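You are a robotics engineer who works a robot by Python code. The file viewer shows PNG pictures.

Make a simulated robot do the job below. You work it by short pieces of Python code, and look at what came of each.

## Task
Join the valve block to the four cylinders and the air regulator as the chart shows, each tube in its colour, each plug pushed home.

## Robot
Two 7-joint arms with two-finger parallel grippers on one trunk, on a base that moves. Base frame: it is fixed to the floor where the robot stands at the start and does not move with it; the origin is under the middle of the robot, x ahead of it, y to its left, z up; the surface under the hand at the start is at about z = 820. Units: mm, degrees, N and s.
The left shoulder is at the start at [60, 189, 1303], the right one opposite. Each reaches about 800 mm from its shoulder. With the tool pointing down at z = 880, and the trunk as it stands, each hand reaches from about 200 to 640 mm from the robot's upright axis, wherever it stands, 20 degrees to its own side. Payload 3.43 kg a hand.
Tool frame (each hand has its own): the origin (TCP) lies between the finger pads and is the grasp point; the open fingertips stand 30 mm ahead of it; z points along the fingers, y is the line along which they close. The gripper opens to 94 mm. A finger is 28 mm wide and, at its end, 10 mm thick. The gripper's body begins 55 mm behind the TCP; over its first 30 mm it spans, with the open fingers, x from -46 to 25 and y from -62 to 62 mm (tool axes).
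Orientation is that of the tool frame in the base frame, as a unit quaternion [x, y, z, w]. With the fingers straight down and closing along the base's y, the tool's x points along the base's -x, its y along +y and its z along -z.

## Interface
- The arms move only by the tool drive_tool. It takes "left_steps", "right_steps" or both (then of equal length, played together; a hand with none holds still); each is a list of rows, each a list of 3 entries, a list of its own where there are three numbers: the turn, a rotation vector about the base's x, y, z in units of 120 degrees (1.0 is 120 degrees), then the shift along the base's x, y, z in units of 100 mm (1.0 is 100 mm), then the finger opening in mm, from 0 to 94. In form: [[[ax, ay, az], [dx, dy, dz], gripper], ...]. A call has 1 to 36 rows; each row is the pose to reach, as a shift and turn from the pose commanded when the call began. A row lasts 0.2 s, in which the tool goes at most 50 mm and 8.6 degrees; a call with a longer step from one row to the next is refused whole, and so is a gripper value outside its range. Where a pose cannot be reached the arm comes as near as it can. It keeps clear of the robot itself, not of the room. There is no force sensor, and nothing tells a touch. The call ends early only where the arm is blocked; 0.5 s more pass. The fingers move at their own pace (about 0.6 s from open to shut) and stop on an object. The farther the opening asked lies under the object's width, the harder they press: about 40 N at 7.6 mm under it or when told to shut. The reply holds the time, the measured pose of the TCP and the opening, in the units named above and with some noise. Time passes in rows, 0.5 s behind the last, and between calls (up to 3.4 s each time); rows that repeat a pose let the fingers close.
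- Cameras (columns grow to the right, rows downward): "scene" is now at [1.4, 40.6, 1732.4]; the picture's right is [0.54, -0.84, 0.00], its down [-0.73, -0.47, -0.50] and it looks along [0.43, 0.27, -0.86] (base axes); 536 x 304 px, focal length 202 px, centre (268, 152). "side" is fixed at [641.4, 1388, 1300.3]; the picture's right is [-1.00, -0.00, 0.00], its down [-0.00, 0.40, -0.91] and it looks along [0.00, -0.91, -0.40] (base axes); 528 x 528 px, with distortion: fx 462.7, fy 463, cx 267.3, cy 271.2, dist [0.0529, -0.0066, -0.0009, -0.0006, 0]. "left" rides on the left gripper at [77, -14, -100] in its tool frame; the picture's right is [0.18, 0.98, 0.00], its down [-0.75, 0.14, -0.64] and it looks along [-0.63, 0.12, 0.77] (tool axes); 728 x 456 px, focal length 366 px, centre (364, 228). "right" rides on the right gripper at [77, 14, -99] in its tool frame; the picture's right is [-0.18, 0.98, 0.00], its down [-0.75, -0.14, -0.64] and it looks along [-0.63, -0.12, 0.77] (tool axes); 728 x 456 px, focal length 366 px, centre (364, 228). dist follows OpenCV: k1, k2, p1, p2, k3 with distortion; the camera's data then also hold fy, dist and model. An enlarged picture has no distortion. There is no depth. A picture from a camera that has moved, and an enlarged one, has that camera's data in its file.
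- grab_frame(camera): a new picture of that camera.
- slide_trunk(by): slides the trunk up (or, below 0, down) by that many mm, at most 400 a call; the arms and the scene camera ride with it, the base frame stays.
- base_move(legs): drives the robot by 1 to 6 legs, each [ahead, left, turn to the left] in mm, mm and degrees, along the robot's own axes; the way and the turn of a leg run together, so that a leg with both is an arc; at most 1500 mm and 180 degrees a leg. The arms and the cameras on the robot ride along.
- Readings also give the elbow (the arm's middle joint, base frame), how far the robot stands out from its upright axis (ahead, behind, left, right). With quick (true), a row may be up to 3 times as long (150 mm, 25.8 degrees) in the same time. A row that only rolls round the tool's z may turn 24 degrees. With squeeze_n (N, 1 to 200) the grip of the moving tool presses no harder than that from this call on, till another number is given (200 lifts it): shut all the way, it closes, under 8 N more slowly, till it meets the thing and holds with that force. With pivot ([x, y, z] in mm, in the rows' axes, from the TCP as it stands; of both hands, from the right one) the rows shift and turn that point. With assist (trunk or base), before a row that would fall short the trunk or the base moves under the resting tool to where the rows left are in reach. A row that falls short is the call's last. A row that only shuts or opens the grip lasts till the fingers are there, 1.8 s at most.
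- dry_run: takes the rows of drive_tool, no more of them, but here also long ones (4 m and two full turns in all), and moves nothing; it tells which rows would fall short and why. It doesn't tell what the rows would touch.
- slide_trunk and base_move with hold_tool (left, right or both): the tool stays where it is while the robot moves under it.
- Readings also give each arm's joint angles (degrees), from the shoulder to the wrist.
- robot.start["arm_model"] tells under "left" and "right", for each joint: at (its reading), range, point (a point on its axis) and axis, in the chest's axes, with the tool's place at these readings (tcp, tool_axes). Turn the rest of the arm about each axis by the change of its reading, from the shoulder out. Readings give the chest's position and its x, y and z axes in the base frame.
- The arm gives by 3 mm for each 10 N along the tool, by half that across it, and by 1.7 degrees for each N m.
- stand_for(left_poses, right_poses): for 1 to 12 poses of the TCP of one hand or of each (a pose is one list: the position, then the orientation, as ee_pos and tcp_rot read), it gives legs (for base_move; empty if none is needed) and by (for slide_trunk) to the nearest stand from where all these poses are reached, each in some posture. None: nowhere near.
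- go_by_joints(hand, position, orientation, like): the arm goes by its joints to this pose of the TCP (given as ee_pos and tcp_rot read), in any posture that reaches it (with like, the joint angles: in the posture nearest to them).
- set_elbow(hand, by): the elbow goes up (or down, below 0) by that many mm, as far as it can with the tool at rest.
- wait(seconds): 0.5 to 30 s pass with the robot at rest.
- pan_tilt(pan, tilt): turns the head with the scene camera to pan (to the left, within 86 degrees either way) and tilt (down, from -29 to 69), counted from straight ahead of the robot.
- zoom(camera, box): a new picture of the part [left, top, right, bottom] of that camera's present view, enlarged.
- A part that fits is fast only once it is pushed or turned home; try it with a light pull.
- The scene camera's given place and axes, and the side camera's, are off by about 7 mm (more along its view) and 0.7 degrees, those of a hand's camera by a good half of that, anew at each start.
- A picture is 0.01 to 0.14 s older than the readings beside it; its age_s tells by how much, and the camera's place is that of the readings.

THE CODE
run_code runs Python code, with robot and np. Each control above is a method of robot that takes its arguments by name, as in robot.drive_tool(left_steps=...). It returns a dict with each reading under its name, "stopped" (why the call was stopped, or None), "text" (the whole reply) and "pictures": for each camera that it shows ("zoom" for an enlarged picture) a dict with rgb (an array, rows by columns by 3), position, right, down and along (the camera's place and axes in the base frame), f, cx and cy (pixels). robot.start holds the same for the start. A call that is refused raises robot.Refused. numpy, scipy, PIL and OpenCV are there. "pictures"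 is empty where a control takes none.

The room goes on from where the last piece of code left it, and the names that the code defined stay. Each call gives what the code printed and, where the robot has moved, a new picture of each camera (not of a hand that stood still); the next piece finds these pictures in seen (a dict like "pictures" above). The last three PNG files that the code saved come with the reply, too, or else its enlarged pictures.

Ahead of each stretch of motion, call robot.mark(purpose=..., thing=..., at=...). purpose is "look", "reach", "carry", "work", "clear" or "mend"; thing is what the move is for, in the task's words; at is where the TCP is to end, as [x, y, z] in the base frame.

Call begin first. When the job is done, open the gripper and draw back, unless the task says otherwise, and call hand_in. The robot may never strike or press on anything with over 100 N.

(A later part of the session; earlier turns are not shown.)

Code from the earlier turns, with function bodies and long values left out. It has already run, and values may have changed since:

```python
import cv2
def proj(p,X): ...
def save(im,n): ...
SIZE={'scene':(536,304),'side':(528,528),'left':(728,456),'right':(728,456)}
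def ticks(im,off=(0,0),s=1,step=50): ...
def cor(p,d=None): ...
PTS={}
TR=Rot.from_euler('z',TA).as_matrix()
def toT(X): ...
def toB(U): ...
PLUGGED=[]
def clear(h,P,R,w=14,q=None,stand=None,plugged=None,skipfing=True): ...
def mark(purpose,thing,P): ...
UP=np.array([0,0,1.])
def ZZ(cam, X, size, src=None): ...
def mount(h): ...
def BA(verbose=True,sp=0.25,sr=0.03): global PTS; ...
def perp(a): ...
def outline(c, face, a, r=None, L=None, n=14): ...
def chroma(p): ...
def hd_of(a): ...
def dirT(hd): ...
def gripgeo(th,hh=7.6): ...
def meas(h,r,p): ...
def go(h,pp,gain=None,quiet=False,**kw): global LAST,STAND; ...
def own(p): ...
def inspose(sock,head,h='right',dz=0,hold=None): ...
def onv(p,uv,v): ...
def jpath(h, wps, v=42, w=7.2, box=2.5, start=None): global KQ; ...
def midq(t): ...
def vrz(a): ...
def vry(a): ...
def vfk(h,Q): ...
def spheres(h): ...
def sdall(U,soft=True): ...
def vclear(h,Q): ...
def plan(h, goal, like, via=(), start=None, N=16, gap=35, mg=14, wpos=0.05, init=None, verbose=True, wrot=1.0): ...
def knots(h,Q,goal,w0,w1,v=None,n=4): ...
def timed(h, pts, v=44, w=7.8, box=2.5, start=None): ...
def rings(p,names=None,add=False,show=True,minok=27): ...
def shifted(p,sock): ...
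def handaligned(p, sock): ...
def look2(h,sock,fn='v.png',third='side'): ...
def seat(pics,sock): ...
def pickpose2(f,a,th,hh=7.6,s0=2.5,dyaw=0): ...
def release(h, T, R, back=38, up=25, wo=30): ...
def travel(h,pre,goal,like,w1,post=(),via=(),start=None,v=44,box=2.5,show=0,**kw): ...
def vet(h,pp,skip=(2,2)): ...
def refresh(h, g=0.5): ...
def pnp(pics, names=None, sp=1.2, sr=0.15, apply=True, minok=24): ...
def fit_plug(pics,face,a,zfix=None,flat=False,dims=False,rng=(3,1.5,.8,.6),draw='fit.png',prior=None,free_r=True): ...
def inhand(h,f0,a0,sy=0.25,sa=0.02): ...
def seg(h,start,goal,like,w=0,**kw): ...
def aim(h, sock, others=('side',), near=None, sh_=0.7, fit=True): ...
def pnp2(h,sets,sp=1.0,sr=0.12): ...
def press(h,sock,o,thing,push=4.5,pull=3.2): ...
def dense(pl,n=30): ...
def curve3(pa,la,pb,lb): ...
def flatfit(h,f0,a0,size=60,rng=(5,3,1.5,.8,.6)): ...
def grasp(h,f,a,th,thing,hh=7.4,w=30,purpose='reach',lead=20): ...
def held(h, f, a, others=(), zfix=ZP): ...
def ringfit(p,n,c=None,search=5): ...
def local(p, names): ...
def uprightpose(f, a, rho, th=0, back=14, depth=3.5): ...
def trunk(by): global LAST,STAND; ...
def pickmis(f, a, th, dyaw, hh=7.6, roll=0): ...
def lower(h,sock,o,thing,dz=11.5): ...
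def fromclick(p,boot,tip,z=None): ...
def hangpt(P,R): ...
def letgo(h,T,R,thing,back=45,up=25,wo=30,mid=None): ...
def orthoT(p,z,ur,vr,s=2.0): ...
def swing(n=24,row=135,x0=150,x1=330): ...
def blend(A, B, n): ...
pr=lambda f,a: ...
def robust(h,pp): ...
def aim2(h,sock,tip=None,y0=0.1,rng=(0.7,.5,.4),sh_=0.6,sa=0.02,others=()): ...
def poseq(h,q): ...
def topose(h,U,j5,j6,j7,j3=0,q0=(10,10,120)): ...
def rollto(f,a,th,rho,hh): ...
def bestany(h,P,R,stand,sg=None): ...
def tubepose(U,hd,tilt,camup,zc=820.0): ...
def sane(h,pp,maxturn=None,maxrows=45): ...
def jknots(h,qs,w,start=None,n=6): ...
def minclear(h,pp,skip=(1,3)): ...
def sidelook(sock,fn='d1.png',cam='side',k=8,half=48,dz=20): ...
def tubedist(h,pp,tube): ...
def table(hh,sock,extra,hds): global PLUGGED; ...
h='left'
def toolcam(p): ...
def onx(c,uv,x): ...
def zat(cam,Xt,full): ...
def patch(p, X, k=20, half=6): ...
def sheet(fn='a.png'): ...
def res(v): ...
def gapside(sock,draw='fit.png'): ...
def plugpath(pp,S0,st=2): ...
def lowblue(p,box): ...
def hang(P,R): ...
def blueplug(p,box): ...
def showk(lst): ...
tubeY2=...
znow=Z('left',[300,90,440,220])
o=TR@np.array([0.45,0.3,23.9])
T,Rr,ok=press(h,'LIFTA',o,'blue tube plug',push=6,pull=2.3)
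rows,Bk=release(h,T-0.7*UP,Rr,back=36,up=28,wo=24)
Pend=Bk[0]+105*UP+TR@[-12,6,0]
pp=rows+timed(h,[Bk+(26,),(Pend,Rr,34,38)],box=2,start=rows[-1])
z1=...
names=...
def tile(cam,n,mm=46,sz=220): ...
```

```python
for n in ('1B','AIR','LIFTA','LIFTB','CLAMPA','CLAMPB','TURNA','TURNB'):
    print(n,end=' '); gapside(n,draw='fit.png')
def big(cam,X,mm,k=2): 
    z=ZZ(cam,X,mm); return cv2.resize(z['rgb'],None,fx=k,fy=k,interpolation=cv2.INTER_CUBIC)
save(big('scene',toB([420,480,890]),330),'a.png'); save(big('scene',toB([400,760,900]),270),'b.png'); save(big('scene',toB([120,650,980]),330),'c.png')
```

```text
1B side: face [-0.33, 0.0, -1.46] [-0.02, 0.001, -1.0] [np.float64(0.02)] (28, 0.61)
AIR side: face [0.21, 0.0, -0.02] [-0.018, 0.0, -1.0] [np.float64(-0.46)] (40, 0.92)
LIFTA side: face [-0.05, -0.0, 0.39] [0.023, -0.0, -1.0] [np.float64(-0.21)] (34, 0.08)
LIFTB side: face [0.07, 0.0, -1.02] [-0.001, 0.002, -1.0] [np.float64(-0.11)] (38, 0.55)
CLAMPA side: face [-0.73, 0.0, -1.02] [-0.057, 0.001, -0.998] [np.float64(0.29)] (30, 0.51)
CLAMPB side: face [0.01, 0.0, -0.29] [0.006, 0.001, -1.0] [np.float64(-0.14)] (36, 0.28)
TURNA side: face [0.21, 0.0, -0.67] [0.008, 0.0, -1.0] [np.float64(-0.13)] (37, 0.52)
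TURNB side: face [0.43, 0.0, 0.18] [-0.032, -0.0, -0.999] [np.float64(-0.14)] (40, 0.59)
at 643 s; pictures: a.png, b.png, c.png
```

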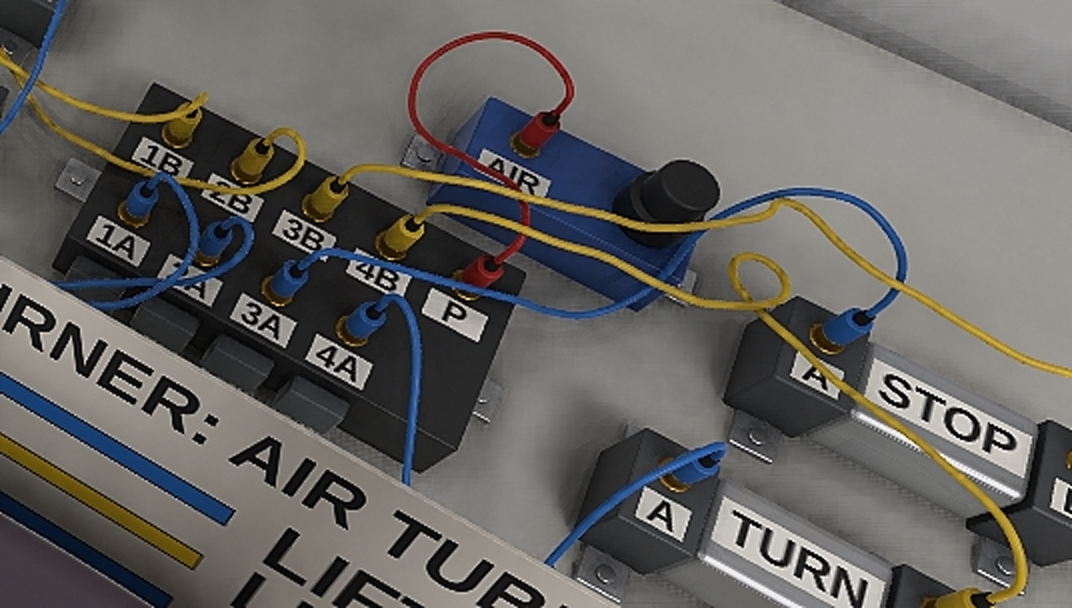

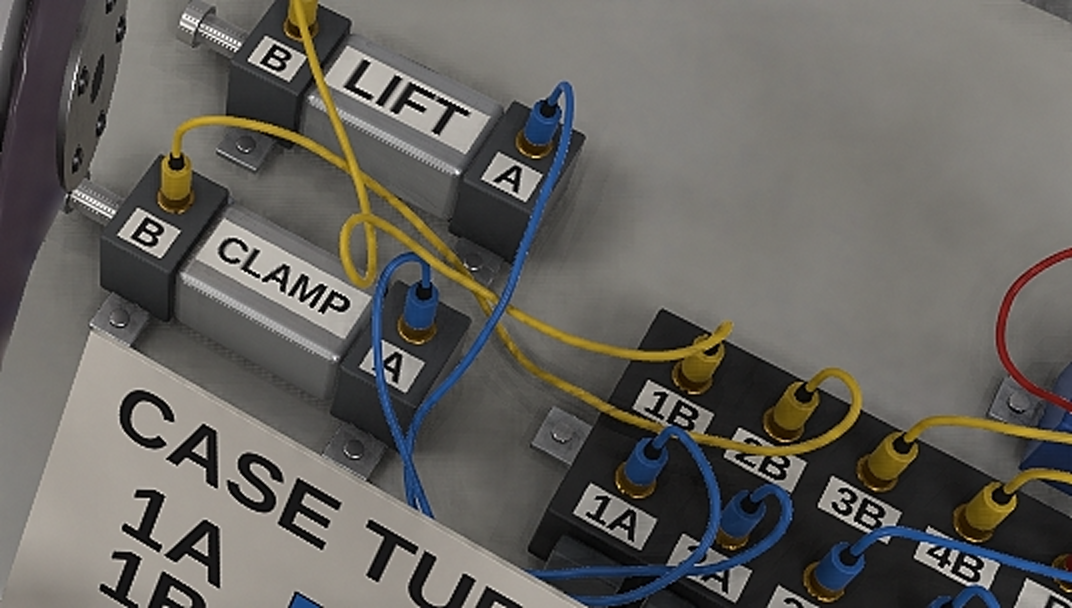

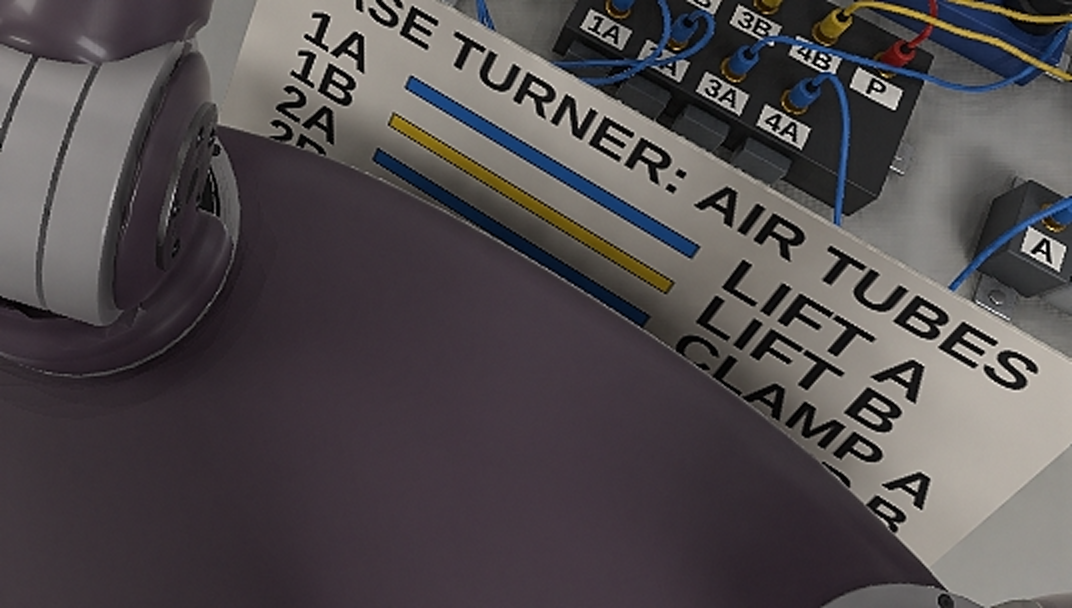

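```python
def close(cam,n,mm=24,sz=400):
    X=PTS[n]+4*UP; z=ZZ(cam,X,50); c=cor(z); uv=proj(c,X); k=mm*c['f']/((X-c['position'])@c['along'])/2
    M=np.array([[sz/2/k,0,sz/2-uv[0]*sz/2/k],[0,sz/2/k,sz/2-uv[1]*sz/2/k]]); im=np.ascontiguousarray(cv2.warpAffine(z['rgb'],M,(sz,sz),flags=cv2.INTER_CUBIC))
    im=np.clip(im.astype(float)*1.4,0,255).astype(np.uint8); cv2.putText(im,n,(4,20),0,0.7,(255,0,255),2); return im
t=[close('side',n) for n in ('LIFTA','CLAMPA','LIFTB','CLAMPB','1B','AIR')]
save(ticks(np.concatenate([np.concatenate(t[:3],1),np.concatenate(t[3:],1)],0)),'a.png')
```

```text
at 643 s; pictures: a.png
```

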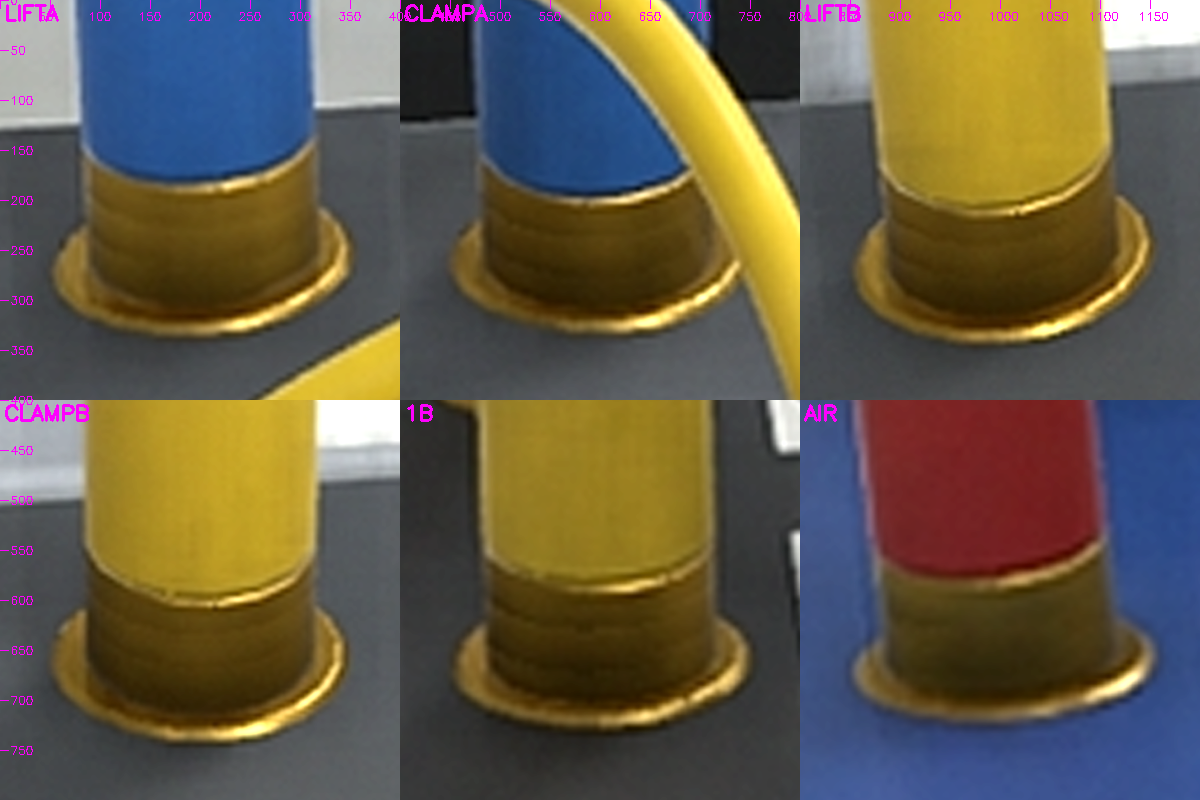

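```python
from scipy.ndimage import map_coordinates,gaussian_filter1d
def avgzoom(cam,X,mm,n=3):
    zs=[ZZ(cam,X,mm)]; 
    z=zs[0]; return z
def unwrap(cam,n,span=45):
    S=PTS[n]; z=ZZ(cam,S+14*UP,50); c=cor(z); d=c['position']-S; az=np.arctan2(d[1],d[0]); el=np.arctan2(d[2],np.hypot(d[0],d[1]))
    ph=az+np.radians(np.linspace(-span,span,41)); e=np.stack([np.cos(ph),np.sin(ph),0*ph],1); t=np.arange(-4,4.01,0.05)
    im=z['rgb'].astype(float)
    def samp(r,z0):
        X=S+r*e[None]+((z0+t)[:,None,None])*UP; uv=np.array([proj(c,x) for x in X.reshape(-1,3)]).reshape(len(t),len(ph),2)
        return np.stack([map_coordinates(im[...,k],[uv[...,1],uv[...,0]],order=3,mode='nearest') for k in range(3)],-1)
    return samp(9,-0.8),samp(7,7.2),np.degrees(el),t
tiles=[]; UW={}
for cam,ns in (('side',['LIFTA','CLAMPA','LIFTB','CLAMPB','1B','AIR','TURNA','TURNB']),('left',['2A','3A','2B','3B','4B','P','AIR','TURNA'])):
    row=[]
    for n in ns:
        A,B,el,t=unwrap(cam,n); UW[cam,n]=(A,B,el)
        im=np.concatenate([B[::-1],A[::-1]],0); im=cv2.resize(np.clip(im*1.5,0,255).astype(np.uint8),(150,322)); 
        for y in (80,241): cv2.line(im,(0,y),(12,y),(255,0,255),1)
        cv2.putText(im,n+' %d'%el,(4,16),0,0.5,(255,0,255),2); row.append(im)
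    tiles.append(np.concatenate(row,1))
save(np.concatenate(tiles,0),'a.png')
```

```text
at 643 s; pictures: a.png
```

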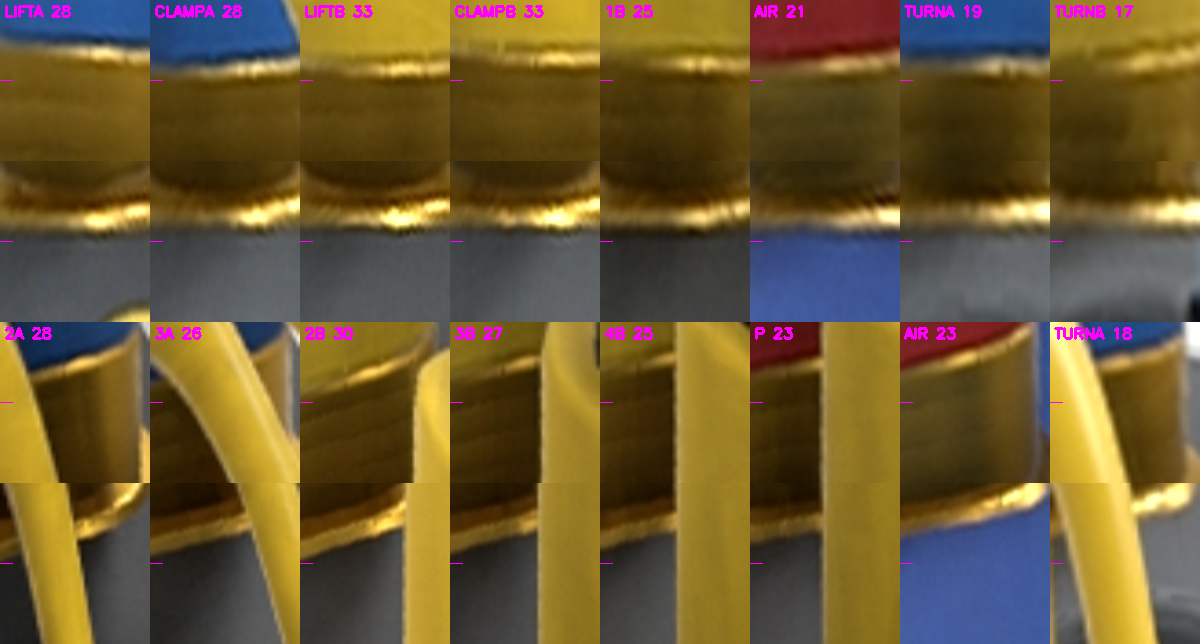

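```python
t=[close('scene',n,mm=44) for n in ('LIFTA','CLAMPA','LIFTB','CLAMPB','1B','1A')]
def close2(cam,n,mm=44,sz=400):
    X=PTS[n]+14*UP; z=ZZ(cam,X,50); c=cor(z); uv=proj(c,X); k=mm*c['f']/((X-c['position'])@c['along'])/2
    up=proj(c,X+UP)-uv; ang=np.arctan2(up[0],-up[1]); Rm=np.array([[np.cos(ang),np.sin(ang)],[-np.sin(ang),np.cos(ang)]])*sz/2/k
    M=np.c_[Rm,sz/2-Rm@uv]; im=np.ascontiguousarray(cv2.warpAffine(z['rgb'],M,(sz,sz),flags=cv2.INTER_CUBIC))
    im=np.clip(im.astype(float)*1.4,0,255).astype(np.uint8); cv2.putText(im,n,(4,36),0,0.7,(255,0,255),2); return im
t=[close2('scene',n) for n in ('LIFTA','CLAMPA','LIFTB','CLAMPB','1B','1A')]
save(ticks(np.concatenate([np.concatenate(t[:3],1),np.concatenate(t[3:],1)],0)),'a.png')
t=[close2('side',n) for n in ('LIFTA','CLAMPA','LIFTB','CLAMPB','1B','AIR')]
save(ticks(np.concatenate([np.concatenate(t[:3],1),np.concatenate(t[3:],1)],0)),'b.png')
```

```text
at 643 s; pictures: a.png, b.png
```

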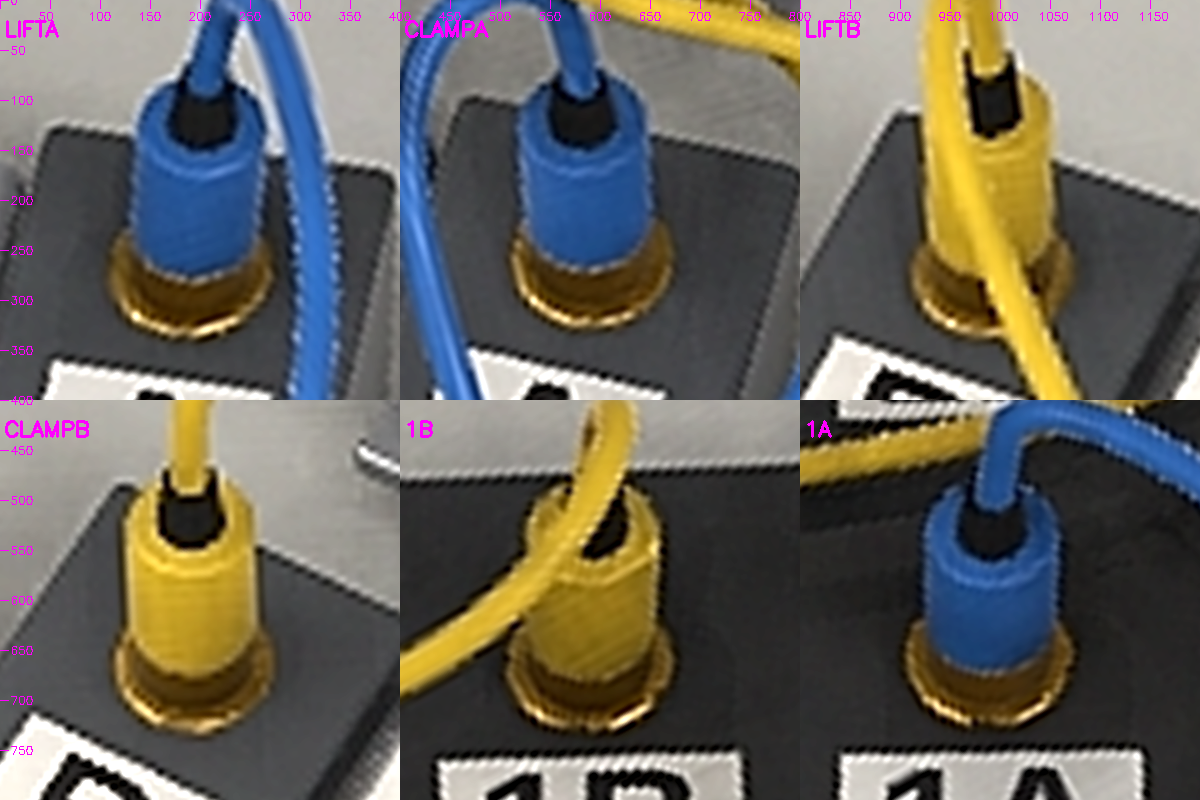

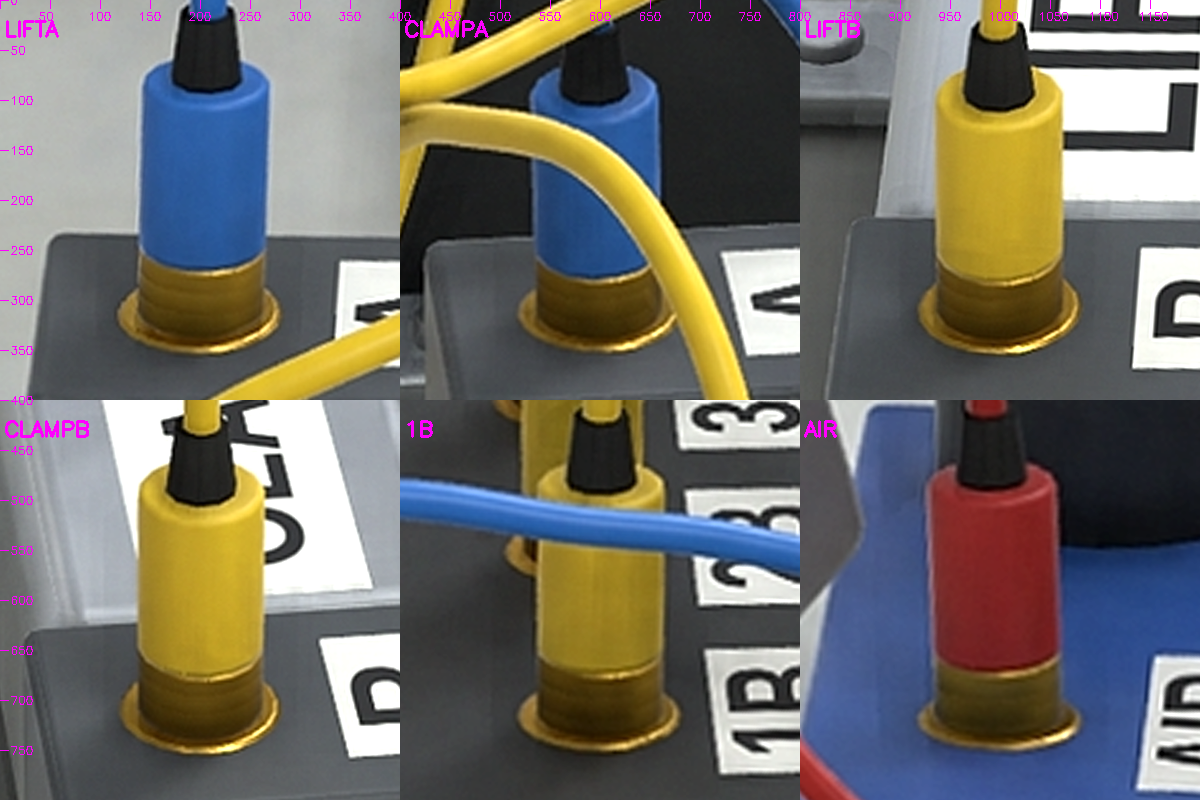

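```python
t=[close2('scene',n,sz=300) for n in ('2A','3A','4A','2B','3B','4B','P','AIR','STOPA','STOPB','TURNA','TURNB')]
save(ticks(np.concatenate([np.concatenate(t[i:i+4],1) for i in (0,4,8)],0)),'a.png')
from PIL import Image
import glob,os
print([ (x,os.path.getmtime(x)) for x in glob.glob('v.png')])
v=np.array(Image.open('v.png').convert('RGB')); save(ticks(cv2.resize(np.clip(v[60:360,260:520]*1.4,0,255).astype(np.uint8),None,fx=3,fy=3,interpolation=cv2.INTER_CUBIC)),'b.png')
z=znow
```

```text
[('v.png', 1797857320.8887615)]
at 643 s; pictures: a.png, b.png
```

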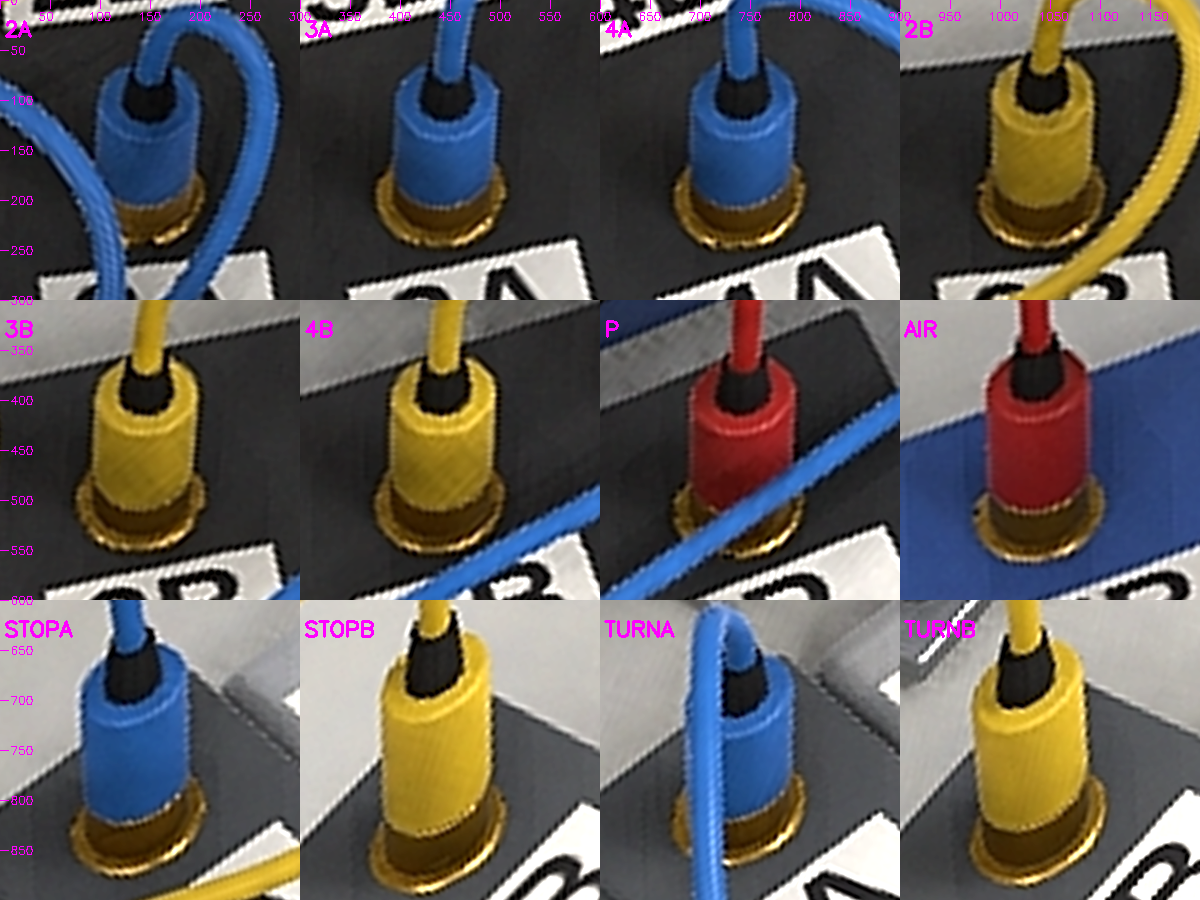

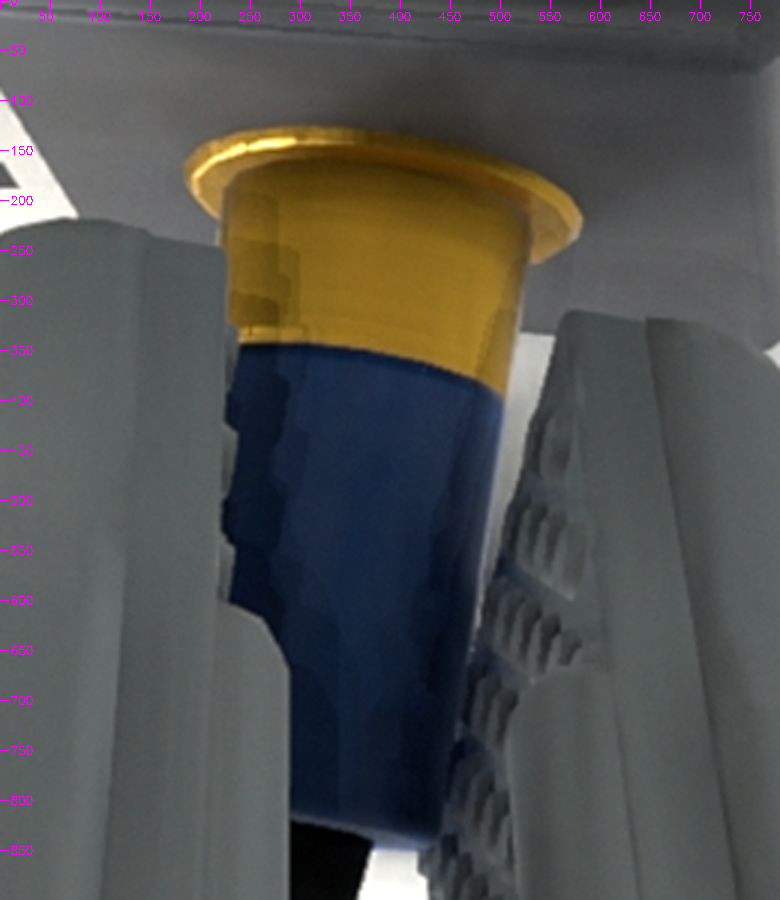

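Request:
hand_in()

```text
Handed in.
```

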